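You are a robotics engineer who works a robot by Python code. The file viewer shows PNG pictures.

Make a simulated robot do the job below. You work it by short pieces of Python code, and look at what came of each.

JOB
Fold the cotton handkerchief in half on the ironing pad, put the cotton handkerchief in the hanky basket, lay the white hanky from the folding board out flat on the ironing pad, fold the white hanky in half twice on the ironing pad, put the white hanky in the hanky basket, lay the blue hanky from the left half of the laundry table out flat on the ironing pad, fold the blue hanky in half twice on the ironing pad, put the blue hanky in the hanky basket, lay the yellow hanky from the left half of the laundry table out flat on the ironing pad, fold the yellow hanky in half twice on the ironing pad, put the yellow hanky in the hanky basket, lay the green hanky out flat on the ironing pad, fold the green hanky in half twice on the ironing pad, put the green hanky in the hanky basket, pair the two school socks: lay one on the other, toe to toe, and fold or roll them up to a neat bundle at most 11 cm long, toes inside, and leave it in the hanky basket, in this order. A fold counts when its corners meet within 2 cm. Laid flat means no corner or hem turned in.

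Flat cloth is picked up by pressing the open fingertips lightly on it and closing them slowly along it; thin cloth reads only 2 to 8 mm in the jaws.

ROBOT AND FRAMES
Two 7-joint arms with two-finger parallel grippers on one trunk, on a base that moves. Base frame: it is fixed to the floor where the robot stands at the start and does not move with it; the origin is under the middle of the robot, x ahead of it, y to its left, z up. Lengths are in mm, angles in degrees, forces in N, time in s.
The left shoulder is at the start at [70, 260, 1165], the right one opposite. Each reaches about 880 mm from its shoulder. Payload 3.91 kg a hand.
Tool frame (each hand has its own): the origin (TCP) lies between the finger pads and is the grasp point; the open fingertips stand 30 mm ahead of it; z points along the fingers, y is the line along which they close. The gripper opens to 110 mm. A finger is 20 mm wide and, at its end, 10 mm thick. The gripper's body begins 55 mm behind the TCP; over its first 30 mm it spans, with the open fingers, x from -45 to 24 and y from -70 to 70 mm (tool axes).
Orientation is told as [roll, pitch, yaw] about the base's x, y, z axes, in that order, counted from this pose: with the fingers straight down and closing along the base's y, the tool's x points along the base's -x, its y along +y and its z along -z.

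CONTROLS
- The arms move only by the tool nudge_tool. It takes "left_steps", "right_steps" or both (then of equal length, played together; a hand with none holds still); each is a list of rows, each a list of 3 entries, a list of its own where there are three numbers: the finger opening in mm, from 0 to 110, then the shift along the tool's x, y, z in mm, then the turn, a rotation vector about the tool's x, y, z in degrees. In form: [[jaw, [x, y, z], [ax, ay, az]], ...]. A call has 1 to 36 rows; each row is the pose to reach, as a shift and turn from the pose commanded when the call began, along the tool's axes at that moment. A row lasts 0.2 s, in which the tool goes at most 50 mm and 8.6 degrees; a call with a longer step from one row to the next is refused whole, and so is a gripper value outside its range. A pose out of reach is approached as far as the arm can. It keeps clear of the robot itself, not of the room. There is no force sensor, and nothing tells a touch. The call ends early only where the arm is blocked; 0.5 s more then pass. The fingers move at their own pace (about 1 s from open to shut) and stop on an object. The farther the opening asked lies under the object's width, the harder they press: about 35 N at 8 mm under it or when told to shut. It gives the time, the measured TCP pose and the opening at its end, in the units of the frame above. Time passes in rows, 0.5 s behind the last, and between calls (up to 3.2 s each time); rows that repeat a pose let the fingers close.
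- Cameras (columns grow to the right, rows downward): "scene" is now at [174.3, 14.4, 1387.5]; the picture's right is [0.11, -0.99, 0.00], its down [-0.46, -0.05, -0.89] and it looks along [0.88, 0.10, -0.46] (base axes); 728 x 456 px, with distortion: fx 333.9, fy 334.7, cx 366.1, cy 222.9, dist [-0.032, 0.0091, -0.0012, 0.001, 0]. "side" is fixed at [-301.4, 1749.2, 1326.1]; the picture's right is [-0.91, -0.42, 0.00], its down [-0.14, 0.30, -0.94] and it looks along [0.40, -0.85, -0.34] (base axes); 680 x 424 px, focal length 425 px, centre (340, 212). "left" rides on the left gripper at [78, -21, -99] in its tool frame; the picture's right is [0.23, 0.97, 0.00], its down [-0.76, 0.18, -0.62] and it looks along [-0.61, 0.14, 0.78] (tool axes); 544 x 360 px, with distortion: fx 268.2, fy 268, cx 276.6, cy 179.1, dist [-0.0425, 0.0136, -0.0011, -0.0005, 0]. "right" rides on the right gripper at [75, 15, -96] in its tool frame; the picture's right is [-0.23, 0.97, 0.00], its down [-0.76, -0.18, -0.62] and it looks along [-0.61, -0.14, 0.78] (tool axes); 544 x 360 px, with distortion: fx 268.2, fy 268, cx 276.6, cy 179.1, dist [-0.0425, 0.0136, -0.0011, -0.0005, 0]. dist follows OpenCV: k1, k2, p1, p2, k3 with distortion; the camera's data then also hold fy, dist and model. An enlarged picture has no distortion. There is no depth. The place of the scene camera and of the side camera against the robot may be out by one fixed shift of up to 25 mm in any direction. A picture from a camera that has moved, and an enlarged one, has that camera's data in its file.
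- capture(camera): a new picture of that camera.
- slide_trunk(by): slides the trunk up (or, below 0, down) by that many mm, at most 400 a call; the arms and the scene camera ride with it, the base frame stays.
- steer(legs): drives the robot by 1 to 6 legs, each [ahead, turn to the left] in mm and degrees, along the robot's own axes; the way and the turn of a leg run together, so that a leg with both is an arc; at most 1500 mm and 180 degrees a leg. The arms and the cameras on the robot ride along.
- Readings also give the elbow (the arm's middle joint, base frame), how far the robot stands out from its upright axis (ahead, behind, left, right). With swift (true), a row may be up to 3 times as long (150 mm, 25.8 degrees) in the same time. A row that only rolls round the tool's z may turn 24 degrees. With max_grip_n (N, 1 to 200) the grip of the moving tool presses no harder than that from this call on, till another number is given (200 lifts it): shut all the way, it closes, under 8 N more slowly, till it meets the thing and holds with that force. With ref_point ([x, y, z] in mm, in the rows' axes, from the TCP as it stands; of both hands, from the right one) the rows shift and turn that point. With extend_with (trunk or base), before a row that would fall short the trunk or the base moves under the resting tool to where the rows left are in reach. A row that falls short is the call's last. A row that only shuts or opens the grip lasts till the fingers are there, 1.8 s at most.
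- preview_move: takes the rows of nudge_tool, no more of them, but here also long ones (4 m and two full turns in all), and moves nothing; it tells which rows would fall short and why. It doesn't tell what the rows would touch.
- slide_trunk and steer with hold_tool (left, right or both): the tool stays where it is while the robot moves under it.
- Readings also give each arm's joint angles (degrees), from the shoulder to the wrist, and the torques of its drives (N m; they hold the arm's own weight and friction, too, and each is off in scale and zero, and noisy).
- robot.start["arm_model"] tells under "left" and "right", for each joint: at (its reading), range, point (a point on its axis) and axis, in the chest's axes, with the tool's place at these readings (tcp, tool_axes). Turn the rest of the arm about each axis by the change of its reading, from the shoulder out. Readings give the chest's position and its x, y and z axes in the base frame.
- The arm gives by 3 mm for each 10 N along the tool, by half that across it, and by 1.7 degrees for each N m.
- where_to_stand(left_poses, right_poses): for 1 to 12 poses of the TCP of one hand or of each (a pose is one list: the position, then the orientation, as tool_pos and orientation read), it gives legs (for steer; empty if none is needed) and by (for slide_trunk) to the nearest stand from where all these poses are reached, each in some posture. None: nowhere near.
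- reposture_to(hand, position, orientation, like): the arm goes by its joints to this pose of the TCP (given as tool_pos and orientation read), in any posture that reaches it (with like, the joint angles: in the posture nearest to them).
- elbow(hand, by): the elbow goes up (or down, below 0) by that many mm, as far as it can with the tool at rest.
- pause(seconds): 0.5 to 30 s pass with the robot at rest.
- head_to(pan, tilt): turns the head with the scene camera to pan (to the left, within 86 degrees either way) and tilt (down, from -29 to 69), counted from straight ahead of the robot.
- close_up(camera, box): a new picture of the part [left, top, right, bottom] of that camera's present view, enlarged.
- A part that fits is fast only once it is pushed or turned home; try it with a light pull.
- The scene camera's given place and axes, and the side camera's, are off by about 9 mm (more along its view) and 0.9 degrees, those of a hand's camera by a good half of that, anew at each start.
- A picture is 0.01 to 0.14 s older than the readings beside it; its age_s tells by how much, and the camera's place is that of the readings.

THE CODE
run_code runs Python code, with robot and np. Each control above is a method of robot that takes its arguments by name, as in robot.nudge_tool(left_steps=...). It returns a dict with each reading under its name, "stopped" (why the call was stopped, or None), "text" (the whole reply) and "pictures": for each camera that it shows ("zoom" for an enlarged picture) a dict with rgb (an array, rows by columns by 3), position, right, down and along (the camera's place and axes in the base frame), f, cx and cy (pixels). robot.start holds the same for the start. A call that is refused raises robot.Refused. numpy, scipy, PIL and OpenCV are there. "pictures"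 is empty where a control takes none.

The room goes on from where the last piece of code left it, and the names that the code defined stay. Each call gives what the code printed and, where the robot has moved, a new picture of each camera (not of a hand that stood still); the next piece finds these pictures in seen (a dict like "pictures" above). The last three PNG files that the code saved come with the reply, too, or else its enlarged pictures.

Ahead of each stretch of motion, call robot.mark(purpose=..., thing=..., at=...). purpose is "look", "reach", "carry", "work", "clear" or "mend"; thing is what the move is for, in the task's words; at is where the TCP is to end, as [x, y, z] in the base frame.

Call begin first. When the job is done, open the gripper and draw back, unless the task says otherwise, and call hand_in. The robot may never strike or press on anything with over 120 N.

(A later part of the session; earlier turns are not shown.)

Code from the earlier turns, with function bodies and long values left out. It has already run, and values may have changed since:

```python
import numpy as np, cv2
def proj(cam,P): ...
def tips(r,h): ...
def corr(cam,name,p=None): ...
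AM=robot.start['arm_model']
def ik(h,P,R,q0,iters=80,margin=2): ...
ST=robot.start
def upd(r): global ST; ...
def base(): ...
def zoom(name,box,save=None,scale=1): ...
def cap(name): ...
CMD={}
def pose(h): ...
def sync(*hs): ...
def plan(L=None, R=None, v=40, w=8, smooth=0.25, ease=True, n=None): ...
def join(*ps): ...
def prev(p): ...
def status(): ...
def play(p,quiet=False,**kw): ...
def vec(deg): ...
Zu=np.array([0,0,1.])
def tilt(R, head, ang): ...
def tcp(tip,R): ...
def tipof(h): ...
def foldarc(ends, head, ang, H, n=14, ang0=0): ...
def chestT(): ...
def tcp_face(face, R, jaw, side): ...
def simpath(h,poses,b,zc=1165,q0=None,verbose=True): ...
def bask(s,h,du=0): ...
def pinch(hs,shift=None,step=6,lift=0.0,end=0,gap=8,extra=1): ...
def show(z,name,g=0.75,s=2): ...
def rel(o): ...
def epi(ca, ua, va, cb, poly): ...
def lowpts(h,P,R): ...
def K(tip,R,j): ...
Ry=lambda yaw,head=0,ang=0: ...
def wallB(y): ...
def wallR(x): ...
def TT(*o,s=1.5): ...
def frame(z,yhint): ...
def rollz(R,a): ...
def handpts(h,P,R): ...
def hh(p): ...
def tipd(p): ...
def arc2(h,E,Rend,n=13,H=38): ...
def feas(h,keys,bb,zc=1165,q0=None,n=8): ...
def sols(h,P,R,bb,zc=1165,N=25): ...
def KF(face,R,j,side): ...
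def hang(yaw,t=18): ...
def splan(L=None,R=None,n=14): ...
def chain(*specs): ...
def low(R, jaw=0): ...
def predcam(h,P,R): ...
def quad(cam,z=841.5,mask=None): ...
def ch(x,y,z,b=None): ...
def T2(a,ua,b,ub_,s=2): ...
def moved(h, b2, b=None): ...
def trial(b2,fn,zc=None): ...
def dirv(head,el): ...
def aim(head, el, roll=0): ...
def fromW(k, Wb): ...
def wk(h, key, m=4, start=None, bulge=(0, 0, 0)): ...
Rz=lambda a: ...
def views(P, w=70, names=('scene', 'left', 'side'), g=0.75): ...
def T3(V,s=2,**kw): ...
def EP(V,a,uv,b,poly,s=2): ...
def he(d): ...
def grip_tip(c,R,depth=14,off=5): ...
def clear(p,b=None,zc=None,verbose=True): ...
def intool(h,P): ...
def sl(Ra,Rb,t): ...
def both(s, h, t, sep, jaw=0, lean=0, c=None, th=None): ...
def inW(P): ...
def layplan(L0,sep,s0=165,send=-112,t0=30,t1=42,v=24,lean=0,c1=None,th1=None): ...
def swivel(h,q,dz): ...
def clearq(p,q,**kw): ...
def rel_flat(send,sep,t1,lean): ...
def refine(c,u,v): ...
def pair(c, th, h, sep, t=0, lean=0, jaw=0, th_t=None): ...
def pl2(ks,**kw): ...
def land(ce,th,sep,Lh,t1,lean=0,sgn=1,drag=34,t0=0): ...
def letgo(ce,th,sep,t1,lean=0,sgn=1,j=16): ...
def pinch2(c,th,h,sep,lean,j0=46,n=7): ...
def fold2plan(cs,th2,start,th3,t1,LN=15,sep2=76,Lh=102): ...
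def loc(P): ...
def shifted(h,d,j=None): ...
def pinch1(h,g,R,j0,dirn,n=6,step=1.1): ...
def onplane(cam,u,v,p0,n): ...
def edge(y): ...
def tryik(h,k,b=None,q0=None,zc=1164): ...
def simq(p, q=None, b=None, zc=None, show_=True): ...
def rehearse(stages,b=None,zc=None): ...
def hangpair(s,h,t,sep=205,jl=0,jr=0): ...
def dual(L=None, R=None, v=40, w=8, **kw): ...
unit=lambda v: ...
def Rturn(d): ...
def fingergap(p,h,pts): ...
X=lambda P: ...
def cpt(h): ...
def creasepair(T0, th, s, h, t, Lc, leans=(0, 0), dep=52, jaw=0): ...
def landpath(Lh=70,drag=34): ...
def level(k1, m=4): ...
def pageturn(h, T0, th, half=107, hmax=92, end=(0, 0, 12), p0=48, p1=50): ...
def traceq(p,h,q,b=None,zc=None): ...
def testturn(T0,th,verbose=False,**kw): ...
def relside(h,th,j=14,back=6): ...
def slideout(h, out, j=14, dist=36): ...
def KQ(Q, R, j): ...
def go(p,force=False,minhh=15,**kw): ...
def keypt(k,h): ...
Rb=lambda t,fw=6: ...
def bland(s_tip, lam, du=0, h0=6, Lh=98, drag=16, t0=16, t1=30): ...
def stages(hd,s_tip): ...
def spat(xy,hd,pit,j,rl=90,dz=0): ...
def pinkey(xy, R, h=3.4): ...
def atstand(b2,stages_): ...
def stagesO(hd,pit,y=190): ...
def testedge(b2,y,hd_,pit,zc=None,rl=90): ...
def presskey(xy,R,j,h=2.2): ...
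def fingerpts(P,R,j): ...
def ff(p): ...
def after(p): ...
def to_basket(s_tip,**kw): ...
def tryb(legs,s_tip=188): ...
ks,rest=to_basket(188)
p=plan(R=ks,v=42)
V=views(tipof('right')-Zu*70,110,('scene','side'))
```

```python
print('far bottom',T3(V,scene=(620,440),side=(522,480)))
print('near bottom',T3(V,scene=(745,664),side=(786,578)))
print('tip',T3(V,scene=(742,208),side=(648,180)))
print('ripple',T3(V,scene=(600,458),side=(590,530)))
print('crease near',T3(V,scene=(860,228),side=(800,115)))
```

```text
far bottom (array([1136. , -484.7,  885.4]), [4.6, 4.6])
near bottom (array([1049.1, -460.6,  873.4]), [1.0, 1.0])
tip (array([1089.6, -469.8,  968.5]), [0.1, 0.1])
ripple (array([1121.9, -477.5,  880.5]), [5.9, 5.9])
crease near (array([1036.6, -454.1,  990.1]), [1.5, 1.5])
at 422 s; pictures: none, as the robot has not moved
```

```python
r=go(plan(R=rest[:3],v=22))
V=views(bask(250,25),110,('scene','side'))
```

```text
right {'wall': 38, 'back': 81, 'shelf': 252, 'top': 98, 'err': 0} end q [ 111.   64. -130.   61.  -68.   -7.  102.] elbow [ 790. -337. 1212.]
7 rows; every row is in reach
left [ 759.5  528.2 1049. ] [18.0, 0.1, -118.4] gap 37.9 err [ 0.8  0.8 -0.7] 0.1 q [115, 40, -101, 108, -72, 14, 21] tq [21.95, -2.13, 8.3, -1.38] elb [486.0, 695.0, 1290.0]
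right [1086.6 -398.5  924.6] [-23.5, -12.6, 8.8] gap 2.8 err [ 0.7  0.8 -0.3] 0.2 q [108, 65, -123, 60, -70, -10, 100] tq [16.35, -7.25, 5.5, -2.55] elb [790.0, -338.0, 1204.0]
t 423.7 chest [338.3, 118.1, 1162.8]
at 424 s; pictures: scene, right, side, v_scene.png, v_side.png
```

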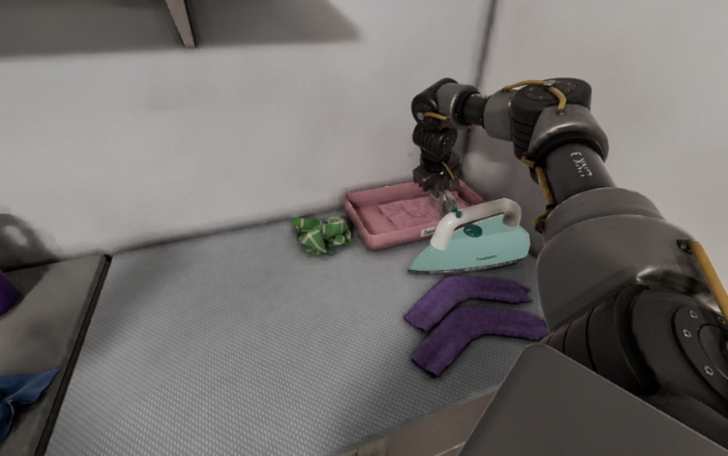

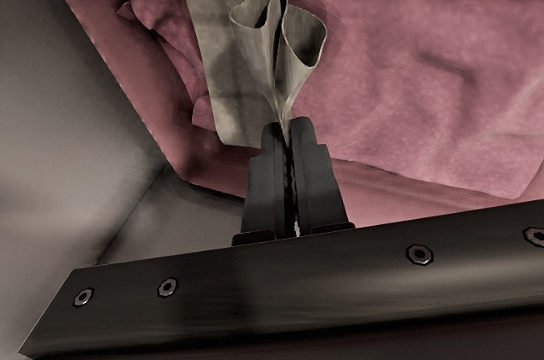

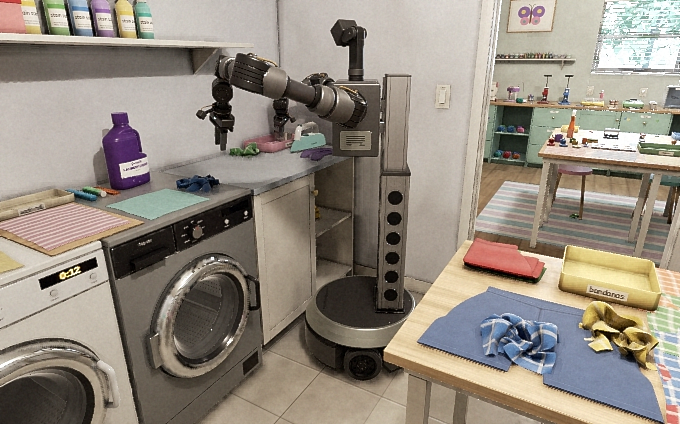

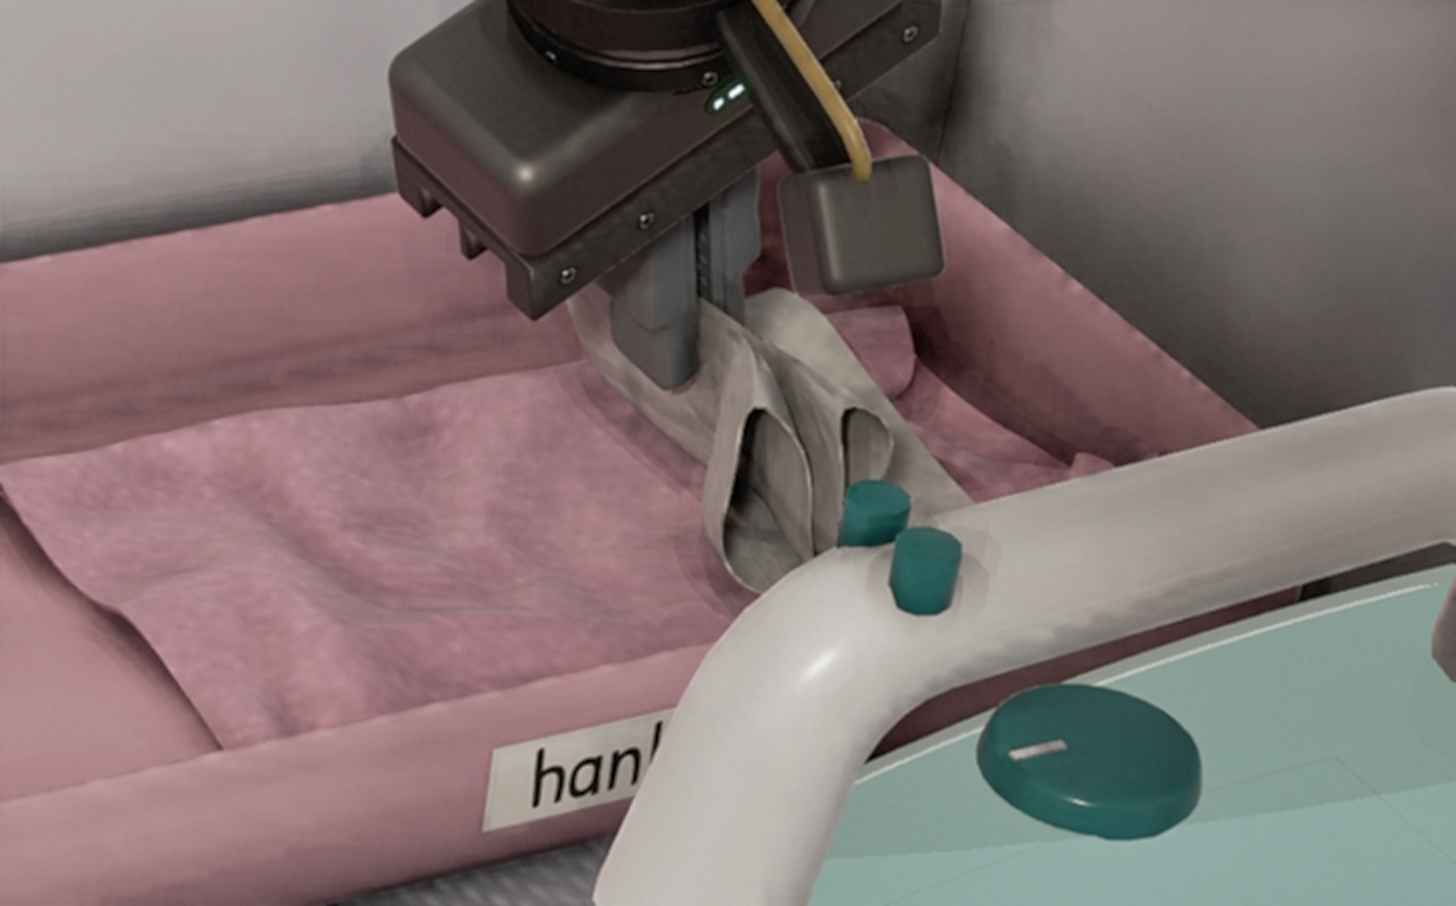

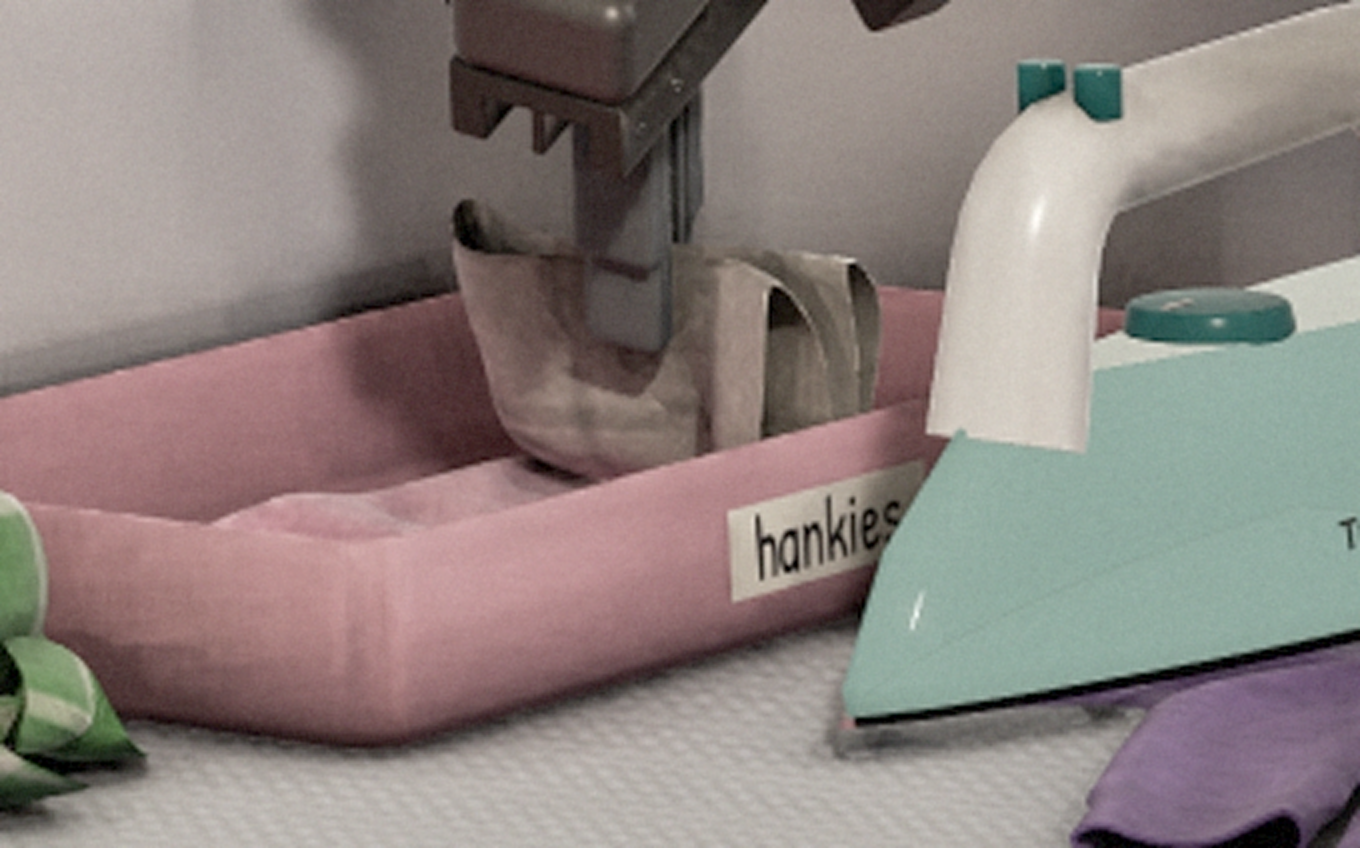

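```python
def Rfl(t,lam_=22): return aim(-94.7+lam_,t-90,90)
for t in (30,38,45):
    R_=Rfl(t);print(t,np.round(R_[:,2],2),np.round(R_[:,1],2),np.round(R_[:,0],2))
    tip=bask(186,18)
    P=tcp(tip,R_)
    pts=np.array([P+R_@np.array([x,y,z]) for x in(-45,24) for y in(-70,70) for z in(-55,-85)])
    i=np.argsort(pts[:,2])[:3];print(np.round(pts[i]))
```

```text
30 [ 0.15 -0.48 -0.87] [-0.26  0.83 -0.5 ] [-0.95 -0.3   0.  ]
[[1110. -249.  900.]
 [1044. -269.  900.]
 [1040. -255.  926.]]
38 [ 0.18 -0.59 -0.79] [-0.23  0.75 -0.62] [-0.95 -0.3   0.  ]
[[1109. -244.  885.]
 [1043. -265.  885.]
 [1037. -247.  909.]]
45 [ 0.21 -0.68 -0.71] [-0.21  0.68 -0.71] [-0.95 -0.3   0.  ]
[[1108. -242.  872.]
 [1042. -263.  872.]
 [1036. -243.  893.]]
at 424 s; pictures: none, as the robot has not moved
```

```python
Rf=Rfl(38)
ks=[K(bask(204,31),sl(CMD['right'][1],Rf,0.6),0),K(bask(184,19),Rf,0)]
r=go(plan(R=ks,v=20,w=6))
V=views(bask(240,15),100,('scene','side','right'))
```

```text
right {'wall': 122, 'back': 66, 'shelf': 229, 'top': 42, 'err': 0} end q [  99.   51. -128.   59.  -75.  -16.  105.] elbow [ 842. -260. 1186.]
5 rows; every row is in reach
left [ 759.4  528.1 1049.1] [18.0, 0.1, -118.4] gap 37.9 err [ 0.7  0.7 -0.6] 0.1 q [115, 40, -101, 108, -72, 14, 21] tq [20.49, -2.08, 8.55, -1.39] elb [486.0, 695.0, 1290.0]
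right [1092.9 -340.7  885.9] [-38.4, -0.1, 17.1] gap 2.8 err [0.5 0.  0.3] 0.5 q [99, 51, -127, 59, -76, -17, 105] tq [19.43, -3.49, 4.5, -2.71] elb [842.0, -260.0, 1184.0]
t 425.2 chest [338.1, 118.0, 1162.9]
at 425 s; pictures: scene, right, side, v_scene.png, v_side.png, v_right.png
```

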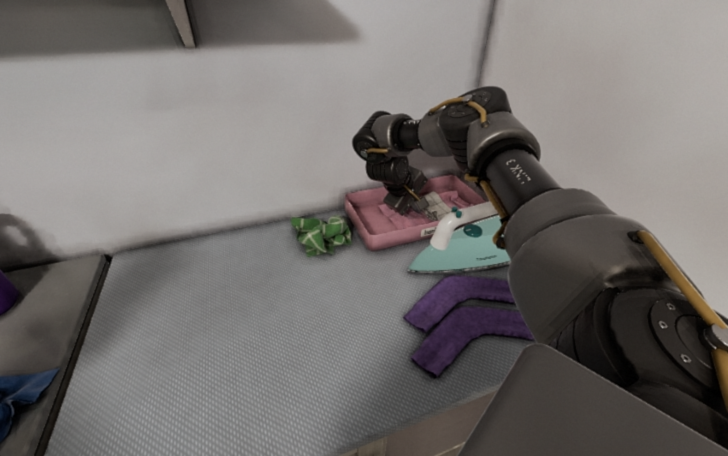

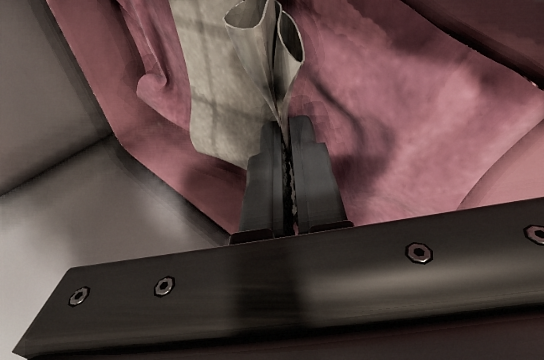

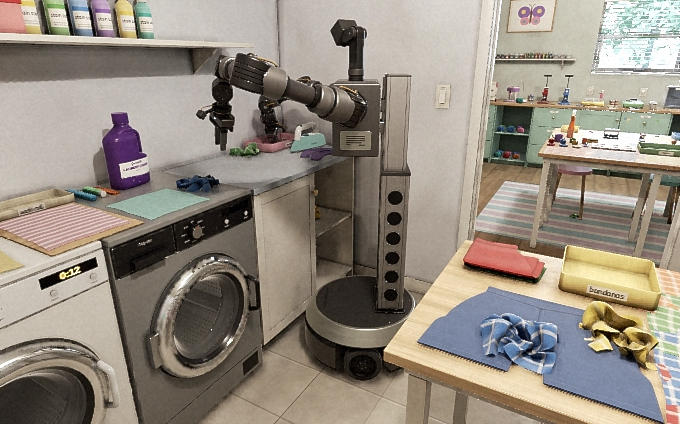

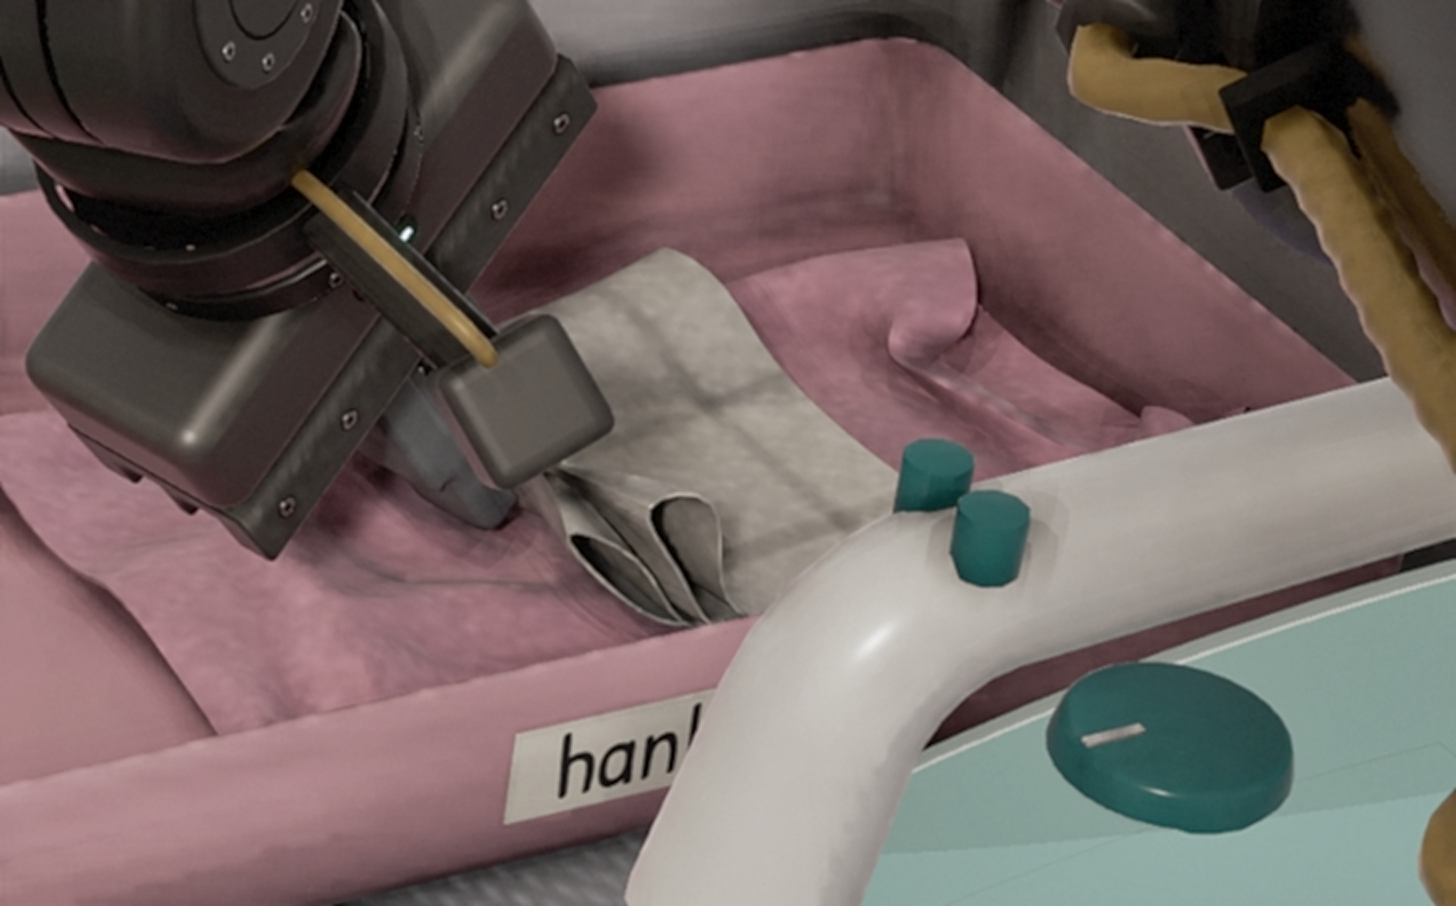

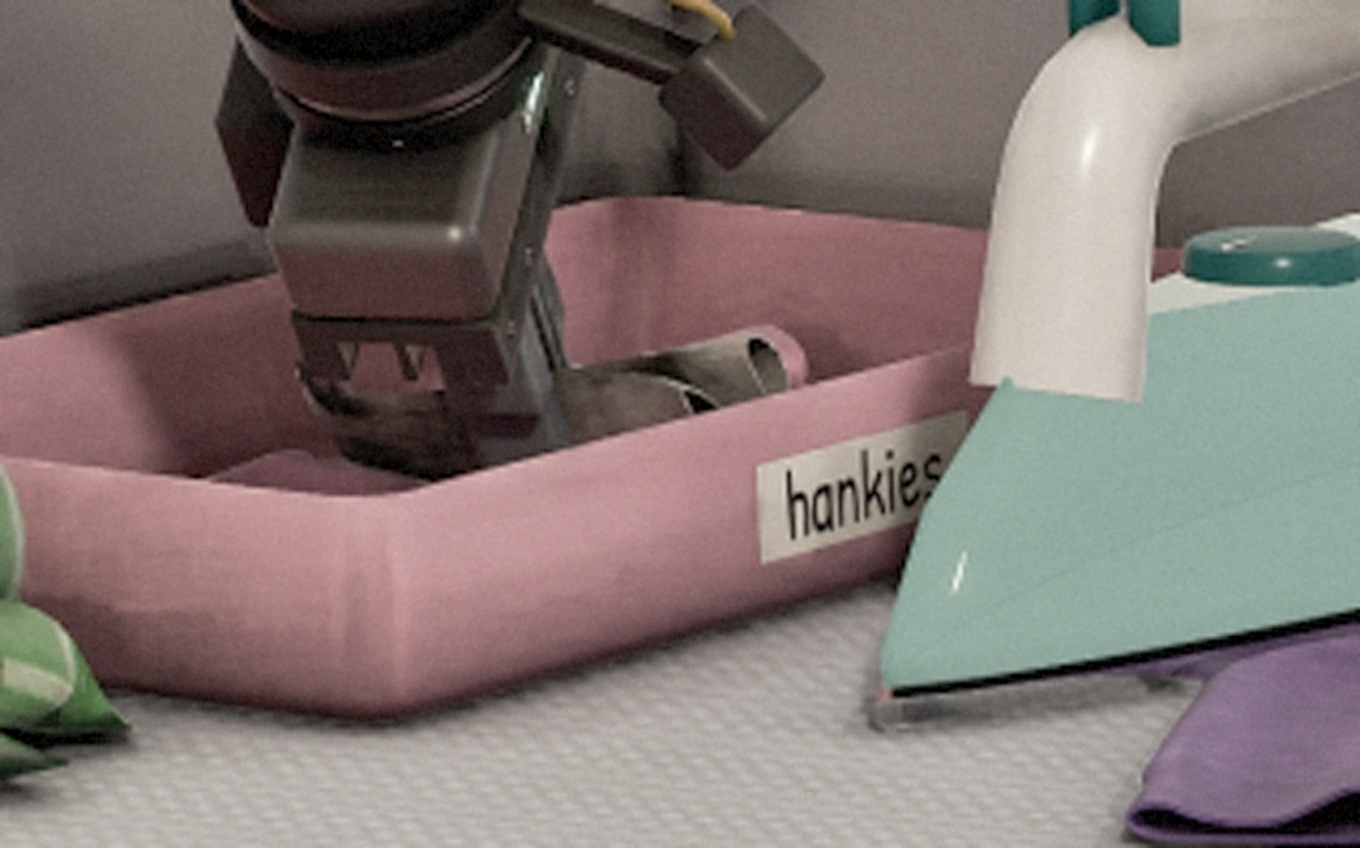

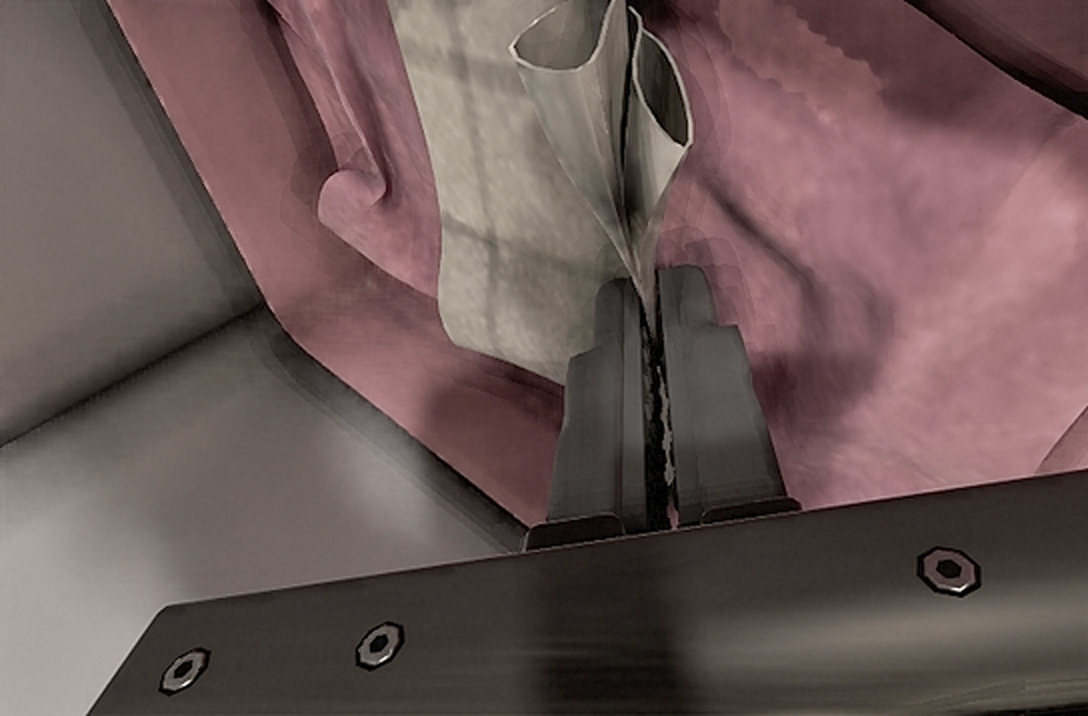

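```python
def unhand(h,j=22,back=42,side=6):
    # open with the lower finger still, then draw back along the fingers
    P,R=CMD[h];n=R[:,1]*np.sign(R[2,1]);f=R[:,2];o=unit(np.array([-f[0],-f[1],0]));P1=P+n*(j/2-1.4)
    return {h:[(P+n*4.6,R,12),(P+n*4.6,R,12),(P1-f*6,R,j),(P1-f*back*0.5+o*side*0.5,R,j),(P1-f*back+o*side,R,j)]}
robot.mark(purpose='clear',thing='white hanky',at=[1060,-300,1000])
def st1(): return unhand('right')
Rup=tilt(Ry(10),-94.7,18)
p=chain([lambda:unhand('right'),lambda:plan(R=[K(bask(135,100,-5),sl(Rf,Rup,0.4),22),K(bask(150,150,-15),Rup,22)],v=35)]) if False else None
```

```text
at 425 s; pictures: none, as the robot has not moved
```

```python
Rup=tilt(Ry(12),-94.7,14)
p=chain(lambda:unhand('right'),lambda:plan(R=[K(bask(138,100,-8),sl(Rf,Rup,0.4),22),K((1060,-330,990),Rup,22)],v=35))
r=go(p)
V=views(bask(230,10),110,('scene','right'))
```

```text
right {'wall': 177, 'back': 64, 'shelf': 126, 'top': 45, 'err': 3} end q [ 122.   47. -147.   52.  -84.   23.   94.] elbow [ 822. -257. 1285.]
10 rows; right hand would fall short: row 10 (row 10: joint 3, 5 at its end (1 is at the shoulder); short by 4.0 mm and 1.0 degrees; another posture of the arm reaches the last pose; with extend_with the robot looks for a place from which the rows are in reach)
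Traceback (most recent call last):
  File "code283", line 3, in <module>
    r=go(p)
  File "code243", line 9, in go
    return _go(p,force,**kw)
  File "code51", line 24, in go
    raise RuntimeError('not played')
RuntimeError: not played
at 425 s; pictures: scene, side
```

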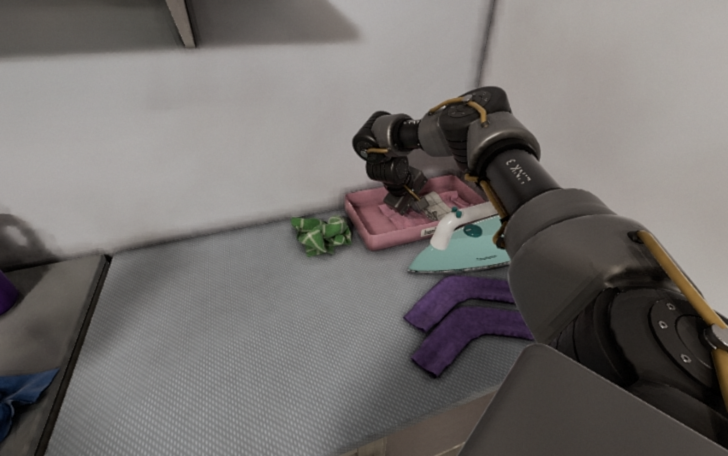

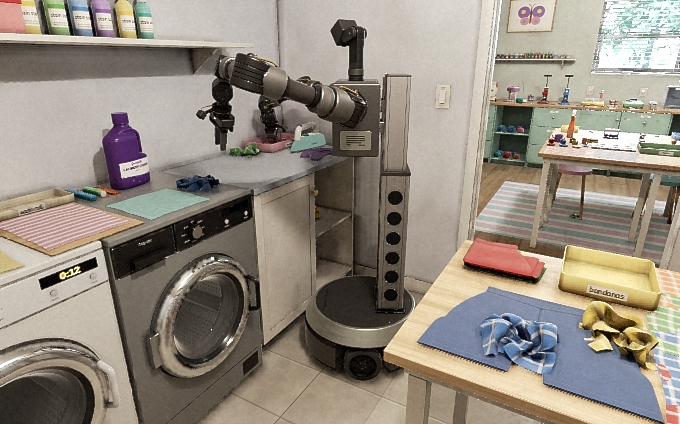

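```python
Rup=tilt(Ry(12),-55,27)
p=chain(lambda:unhand('right'),lambda:plan(R=[K(bask(138,100,-8),sl(Rf,Rup,0.4),22),K((1070,-320,990),Rup,22)],v=35))
r=go(p)
V=views(bask(230,10),110,('scene','right'))
```

```text
right {'wall': 149, 'back': 64, 'shelf': 122, 'top': 45, 'err': 0} end q [ 126.   59. -132.   78.  -84.   -8.  113.] elbow [ 788. -319. 1273.]
10 rows; every row is in reach
left [ 759.4  528.4 1048.8] [18.0, 0.1, -118.4] gap 37.9 err [ 0.7  1.  -0.9] 0.1 q [115, 40, -101, 108, -72, 14, 21] tq [21.53, -2.76, 8.08, -1.49] elb [486.0, 695.0, 1290.0]
right [1063.2 -308.  1017.1] [-25.4, -10.3, 14.4] gap 21.7 err [1.  0.8 0.4] 0.3 q [126, 59, -132, 78, -84, -8, 113] tq [16.22, -12.02, 6.11, -2.73] elb [788.0, -319.0, 1273.0]
t 427.6 chest [338.2, 118.3, 1162.9]
at 428 s; pictures: scene, right, side, v_scene.png, v_right.png
```

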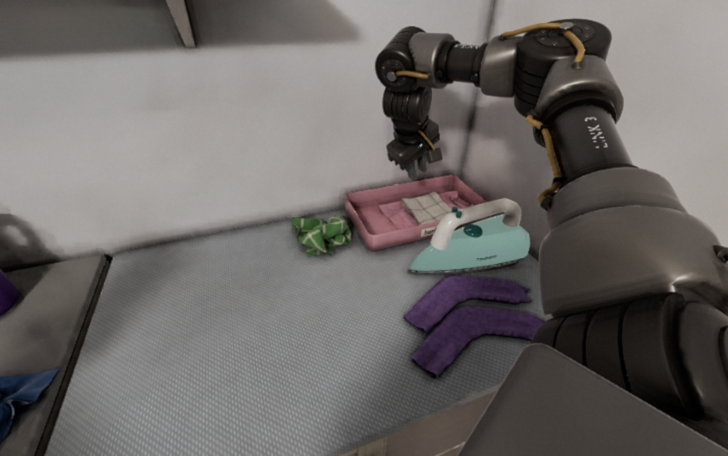

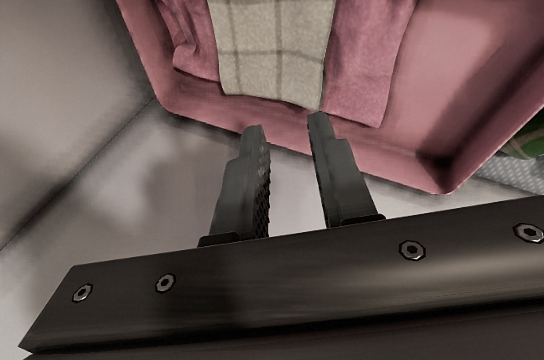

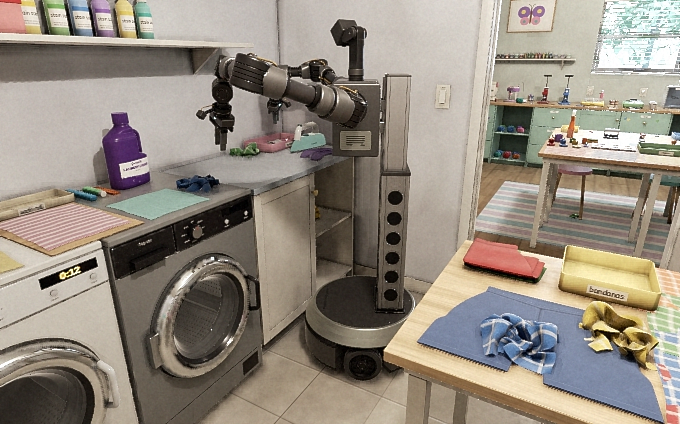

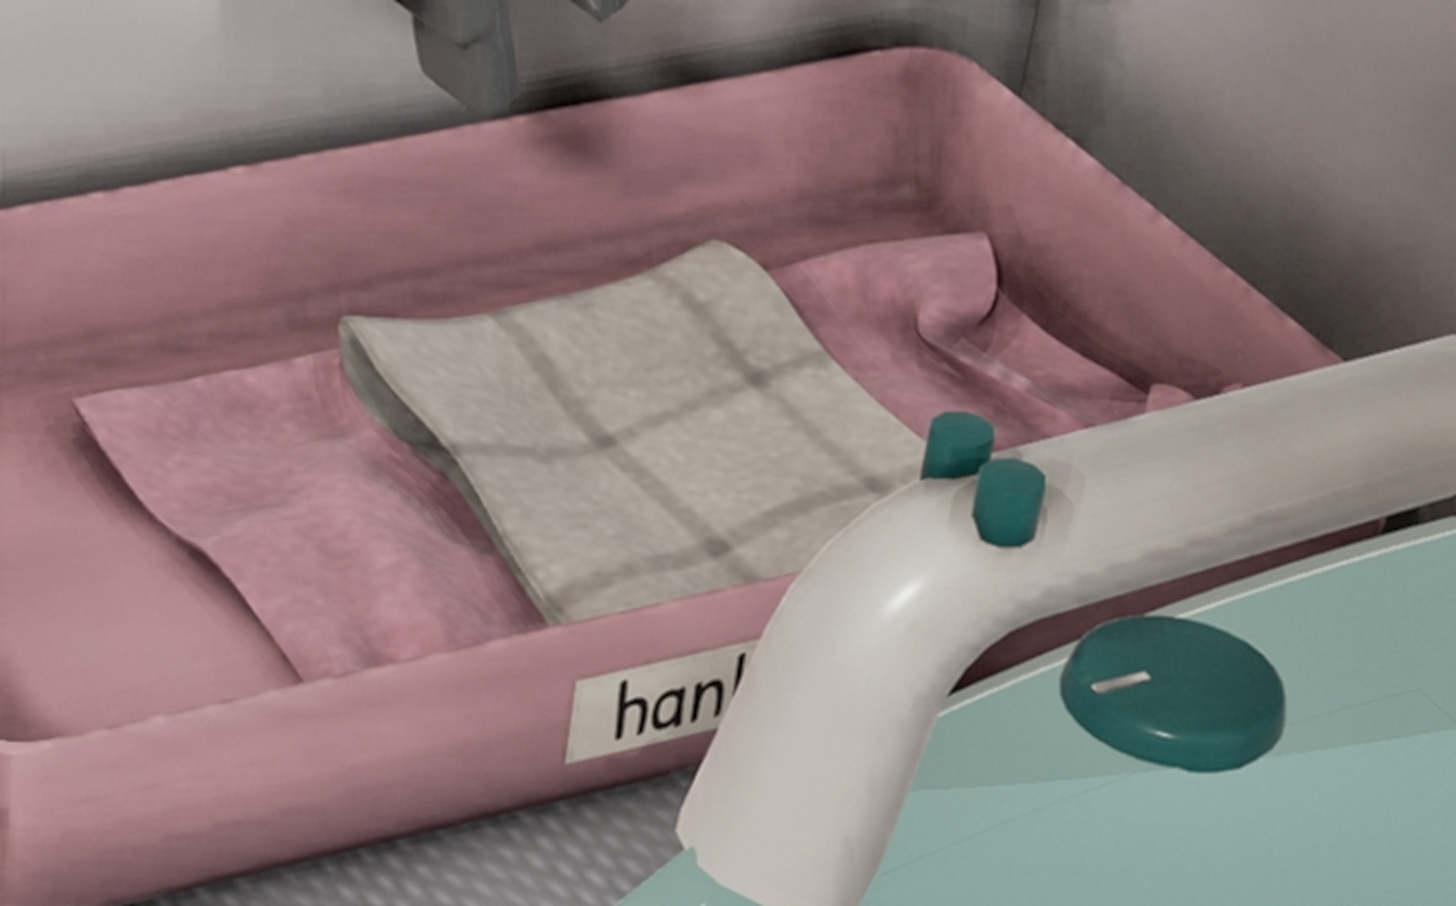

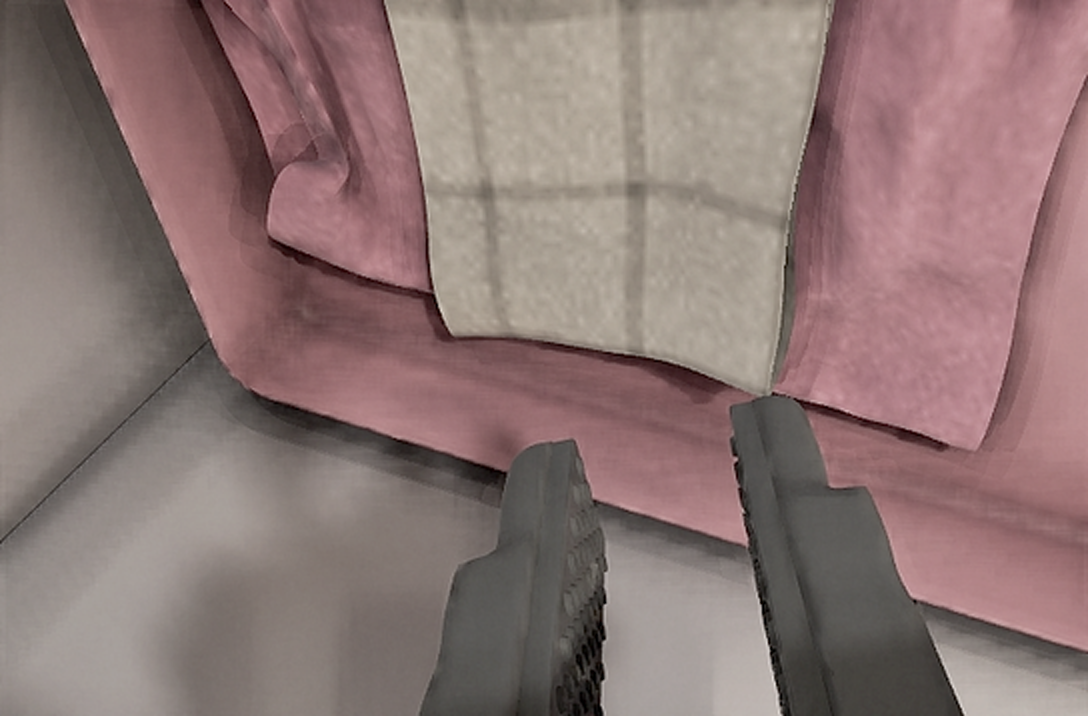

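```python
def handcam(h,P,R):
    c=cap(h);P0,R0=pose(h)
    d=dict(c);A=R@R0.T
    d['position']=np.array(P)+A@(np.array(c['position'])-P0)
    for k in('right','down','along'): d[k]=A@np.array(c[k])
    return d
tg=np.array([[1045,-450,855],[1040,-335,855],[1040,-515,855]],float)
for tip,R_ in[((990,-290,1020),tilt(Ry(12),-70,22)),((980,-280,1010),tilt(Ry(0),-80,24)),((960,-260,1010),tilt(Ry(-10),-70,20)),((985,-260,1000),tilt(Ry(-10),-80,24))]:
    k=K(tip,R_,22);c=handcam('right',k[0],R_)
    print(tip,np.round(c['position']),np.round(proj(c,tg)).tolist())
    clear(plan(R=[k]))
```

```text
(990, -290, 1020) [ 905. -253. 1126.] [[207.0, 71.0], [297.0, 79.0], [162.0, 62.0]]
right {'wall': 140, 'back': 121, 'shelf': 96, 'top': 196, 'err': 24} end q [ 141.   57. -147.   94.  -84.    5.  124.] elbow [ 760. -326. 1318.]
(980, -280, 1010) [ 903. -224. 1113.] [[219.0, 102.0], [301.0, 96.0], [181.0, 101.0]]
right {'wall': 155, 'back': 124, 'shelf': 89, 'top': 194, 'err': 30} end q [ 138.   55. -147.   96.  -84.    6.  139.] elbow [ 772. -311. 1319.]
(960, -260, 1010) [ 880. -202. 1110.] [[212.0, 127.0], [285.0, 108.0], [177.0, 132.0]]
right {'wall': 139, 'back': 125, 'shelf': 95, 'top': 193, 'err': 21} end q [ 143.   57. -147.  104.  -84.    7.  155.] elbow [ 756. -326. 1323.]
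(985, -260, 1000) [ 911. -193. 1098.] [[214.0, 115.0], [288.0, 96.0], [180.0, 119.0]]
right {'wall': 155, 'back': 121, 'shelf': 80, 'top': 191, 'err': 16} end q [ 136.   51. -147.   96.  -84.    7.  153.] elbow [ 783. -292. 1325.]
at 428 s; pictures: none, as the robot has not moved
```

```python
z=corr(zoom('side',[380,220,680,424]),'side');show(z,'a.png',0.9,2);Zs=z
```

```text
at 428 s; pictures: a.png
```

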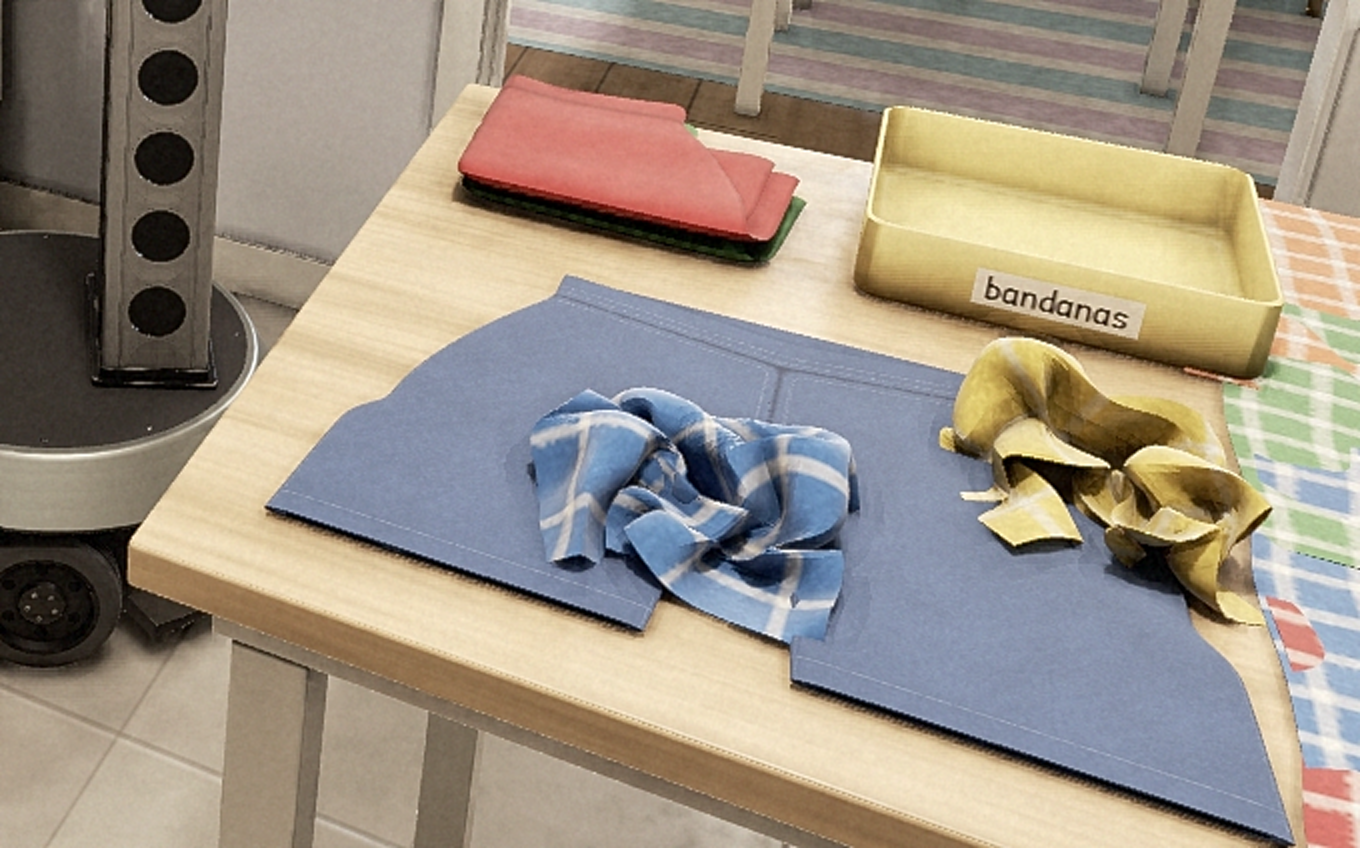

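```python
print(AM['left']['range'],AM['right']['range'])
c0=cap('right');P0,R0=pose('right')
def hcam(c,P0,R0,P,R):
    d=dict(c);A=R@R0.T
    d['position']=np.array(P)+A@(np.array(c['position'])-P0)
    for k in('right','down','along'): d[k]=A@np.array(c[k])
    return d
b=base();A=Rz(b[2]);cc=np.array([b[0],b[1],1163.])
res=[]
for tip in[(1000,-280,985),(980,-250,990),(960,-220,990),(1010,-250,975)]:
  for yaw in(20,35,50):
    for hd in(-60,-90):
      for an in(25,35):
        R_=tilt(Ry(yaw),hd,an);k=K(tip,R_,22)
        q=np.array(ST['right_joint angles'],float)
        for P,R,_ in plan(R=[k])['right']: q,e=ik('right',A.T@(P-cc),A.T@R,q,margin=0.3)
        c=hcam(c0,P0,R0,k[0],R_);uv=proj(c,tg)[0]
        if e<1 and uv[1]>15 and uv[0]>15: print(tip,yaw,hd,an,uv.round(0),np.round(c['position']),q.round(0))
```

```text
[[-66.0, 170.0], [-23.0, 147.0], [-147.0, 147.0], [2.0, 144.0], [-84.0, 84.0], [-115.0, 115.0], [-172.0, 172.0]] [[-66.0, 170.0], [-23.0, 147.0], [-147.0, 147.0], [2.0, 144.0], [-84.0, 84.0], [-115.0, 115.0], [-172.0, 172.0]]
at 428 s; pictures: none, as the robot has not moved
```

```python
res=[]
for tip in[(1060,-330,985),(1030,-330,1000),(1020,-370,1010),(1010,-300,1010),(1000,-340,1020)]:
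  for yaw in(-30,-10,15,45,70,90):
    for hd in(-50,-75,-100):
      for an in(22,32,42):
        R_=tilt(Ry(yaw),hd,an);k=K(tip,R_,22)
        c=hcam(c0,P0,R0,k[0],R_);uv=proj(c,tg)[0]
        if not(20<uv[1]<110 and uv[0]>20 or (20<uv[1]<200 and (20<uv[0]<200 or 370<uv[0]<520))): continue
        q=np.array(ST['right_joint angles'],float)
        for P,R,_ in plan(R=[k],v=80,w=16)['right']: q,e=ik('right',A.T@(P-cc),A.T@R,q,margin=0.3)
        if e<1: print(tip,yaw,hd,an,uv.round(0),np.round(c['position']),q.round(0))
```

```text
(1020, -370, 1010) 90 -50 42 [415.  30.] [ 934. -412. 1113.] [ 155.  103. -128.  111.  -79.  -37.   -2.]
at 428 s; pictures: none, as the robot has not moved
```

```python
for tip,yaw,hd,an in[((1045,-310,975),12,-75,30),((1030,-300,975),10,-70,30),((1020,-290,975),5,-62,30),((1010,-280,980),0,-60,30),((1000,-270,980),-10,-55,30),((1000,-290,1000),-25,-55,32),((1040,-300,960),-30,-60,30)]:
    R_=tilt(Ry(yaw),hd,an);k=K(tip,R_,22);c=hcam(c0,P0,R0,k[0],R_)
    print(tip,yaw,hd,an,np.round(c['position']),proj(c,tg).round(0).tolist())
    p=plan(R=[k]);clear(p);prev(p)
```

```text
(1045, -310, 975) 12 -75 30 [ 930. -255. 1034.] [[290.0, -47.0], [400.0, 20.0], [244.0, -86.0]]
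right {'wall': 151, 'back': 111, 'shelf': 116, 'top': 121, 'err': 19} end q [ 124.   52. -147.  100.  -84.  -30.  127.] elbow [ 809. -283. 1281.]
6 rows; right hand would fall short: row 5, 6 (row 5: joint 3, 5 at its end (1 is at the shoulder); short by 10.0 mm and 7.0 degrees; another posture of the arm reaches the last pose; with extend_with the robot looks for a place from which the rows are in reach)
(1030, -300, 975) 10 -70 30 [ 912. -244. 1028.] [[279.0, -38.0], [381.0, 23.0], [235.0, -73.0]]
right {'wall': 150, 'back': 114, 'shelf': 116, 'top': 119, 'err': 29} end q [ 125.   53. -147.  104.  -84.  -31.  133.] elbow [ 804. -290. 1282.]
6 rows; right hand would fall short: row 4, 5, 6 (row 4: joint 3, 5 at its end (1 is at the shoulder); short by 8.0 mm and 4.0 degrees; another posture of the arm reaches the last pose; with extend_with the robot looks for a place from which the rows are in reach)
(1020, -290, 975) 5 -62 30 [ 901. -229. 1018.] [[265.0, -34.0], [365.0, 13.0], [221.0, -62.0]]
right {'wall': 149, 'back': 117, 'shelf': 116, 'top': 115, 'err': 37} end q [ 126.   53. -147.  107.  -84.  -32.  142.] elbow [ 803. -291. 1283.]
6 rows; right hand would fall short: row 4, 5, 6 (row 4: joint 3, 5 at its end (1 is at the shoulder); short by 13.0 mm and 5.0 degrees; another posture of the arm reaches the last pose; with extend_with the robot looks for a place from which the rows are in reach)
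(1010, -280, 980) 0 -60 30 [ 893. -212. 1019.] [[261.0, -22.0], [356.0, 12.0], [221.0, -43.0]]
right {'wall': 149, 'back': 118, 'shelf': 113, 'top': 120, 'err': 47} end q [ 127.   52. -147.  108.  -84.  -29.  148.] elbow [ 805. -285. 1290.]
6 rows; right hand would fall short: row 4, 5, 6 (row 4: joint 3, 5 at its end (1 is at the shoulder); short by 20.0 mm and 7.0 degrees; another posture of the arm reaches the last pose; with extend_with the robot looks for a place from which the rows are in reach)
(1000, -270, 980) -10 -55 30 [ 890. -189. 1012.] [[255.0, 1.0], [342.0, 14.0], [218.0, -10.0]]
right {'wall': 149, 'back': 121, 'shelf': 112, 'top': 121, 'err': 55} end q [ 126.   50. -147.  108.  -84.  -25.  161.] elbow [ 810. -272. 1295.]
6 rows; right hand would fall short: row 3, 4, 5, 6 (row 3: joint 3, 5 at its end (1 is at the shoulder); short by 6.0 mm and 2.0 degrees; another posture of the arm reaches the last pose; with extend_with the robot looks for a place from which the rows are in reach)
(1000, -290, 1000) -25 -55 32 [ 907. -187. 1023.] [[288.0, 5.0], [380.0, -13.0], [252.0, 7.0]]
right {'wall': 150, 'back': 119, 'shelf': 108, 'top': 142, 'err': 71} end q [ 128.   50. -147.  102.  -84.  -21.  169.] elbow [ 805. -277. 1298.]
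7 rows; right hand would fall short: row 3, 4, 5, 6, 7 (row 3: joint 3, 5 at its end (1 is at the shoulder); short by 4.0 mm and 1.0 degrees; another posture of the arm reaches the last pose; with extend_with the robot looks for a place from which the rows are in reach)
(1040, -300, 960) -30 -60 30 [ 957. -190.  988.] [[255.0, 21.0], [339.0, -10.0], [224.0, 26.0]]
right {'wall': 154, 'back': 115, 'shelf': 114, 'top': 106, 'err': 39} end q [ 117.   44. -147.   88.  -84.  -18.  170.] elbow [ 837. -234. 1270.]
7 rows; right hand would fall short: row 5, 6, 7 (row 5: joint 3, 5 at its end (1 is at the shoulder); short by 13.0 mm and 9.0 degrees; another posture of the arm reaches the last pose; with extend_with the robot looks for a place from which the rows are in reach)
at 428 s; pictures: scene, side
```

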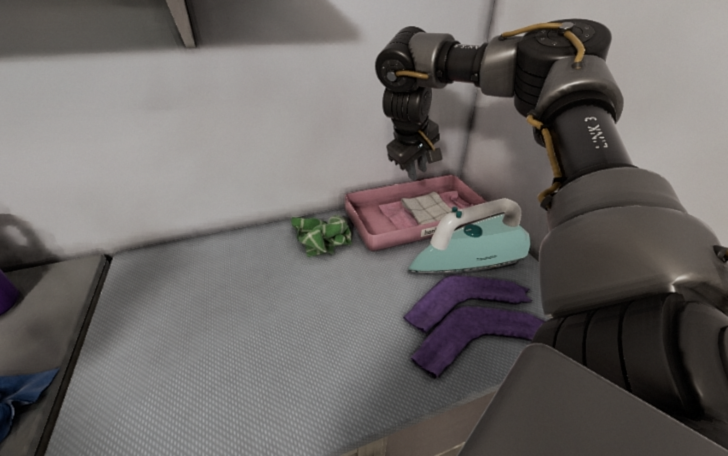

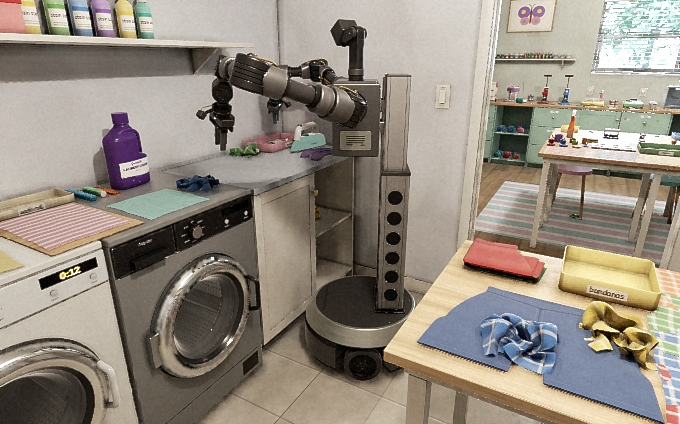

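```python
print(np.round(tilt(Ry(12),-75,30),2),np.round(tilt(Ry(12),-55,27),2),np.round(R0,2),P0,c0['position'])
```

```text
[[-0.86 -0.25  0.44]
 [-0.5   0.52 -0.69]
 [-0.06 -0.82 -0.58]] [[-0.83 -0.17  0.54]
 [-0.52  0.61 -0.6 ]
 [-0.23 -0.78 -0.59]] [[-0.95 -0.15  0.26]
 [-0.24  0.89 -0.38]
 [-0.18 -0.42 -0.89]] [1063.2 -308.  1017.1] [ 971.82342503 -281.91963796 1082.7310992 ]
at 428 s; pictures: none, as the robot has not moved
```

```python
R0=np.diag([-1.,1,-1])
import types,dis
def gnames(co):
    s={i.argval for i in dis.get_instructions(co) if i.opname in('LOAD_GLOBAL','STORE_GLOBAL')}
    for c_ in co.co_consts:
        if isinstance(c_,types.CodeType): s|=gnames(c_)
    return s
def used():
    G=globals();u={}
    for n_,f_ in list(G.items()):
        if isinstance(f_,types.FunctionType) and f_.__globals__ is G:
            for g_ in gnames(f_.__code__):
                if g_ in G and not callable(G[g_]) and not isinstance(G[g_],types.ModuleType): u.setdefault(g_,[]).append(n_)
    return u
for k_,v_ in used().items(): print(k_,v_[:8])
print(np.round(pose('right')[1],2),np.round(CMD['right'][1],2))
```

```text
R0 ['Rof', 'rpyof']
CAL ['corr', 'fit']
OBS ['addk', 'addf', 'fit']
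names ['fit']
AM ['fk', 'ik', 'sols', 'simq']
ST ['upd', 'base', 'pose', 'status', 'chestT', 'simpath', 'clear', 'feas']
robot ['zoom', 'cap', 'prev', 'play', 'testedge']
ZP ['ortho']
CMD ['sync', 'torows', 'plan', 'status', 'play', 'pinch', 'tipof', 'foldarc']
JAW ['plan', 'play', 'pinch', 'foldarc', '_splan', 'chain', 'shifted', 'rehearse']
Zu ['tilt', 'pinch', 'foldarc', 'bask', 'arc2', 'ch', 'dirv', 'both']
vb ['bask']
ub ['bask']
B0 ['bask']
T0 ['rel']
rng ['sols']
CC ['both', 'inW']
TH ['both']
Vv ['inW']
U ['inW']
TR ['loc']
vd ['loc']
ud ['loc']
sd ['hangpair']
tha ['hangpair']
N0 ['hangpair']
a ['hangpair']
RgL ['Rturn']
G ['X']
t0 ['X']
t1 ['X']
PT ['cpt', 'creasepair', 'level']
Lc ['testturn']
lp ['testturn']
Rpin ['stages', 'stagesO']
lam ['to_basket', 'tryb']
liftk ['tryb']
[[-0.95 -0.15  0.26]
 [-0.24  0.89 -0.38]
 [-0.18 -0.42 -0.89]] [[-0.95 -0.15  0.26]
 [-0.24  0.9  -0.37]
 [-0.18 -0.42 -0.89]]
at 428 s; pictures: none, as the robot has not moved
```

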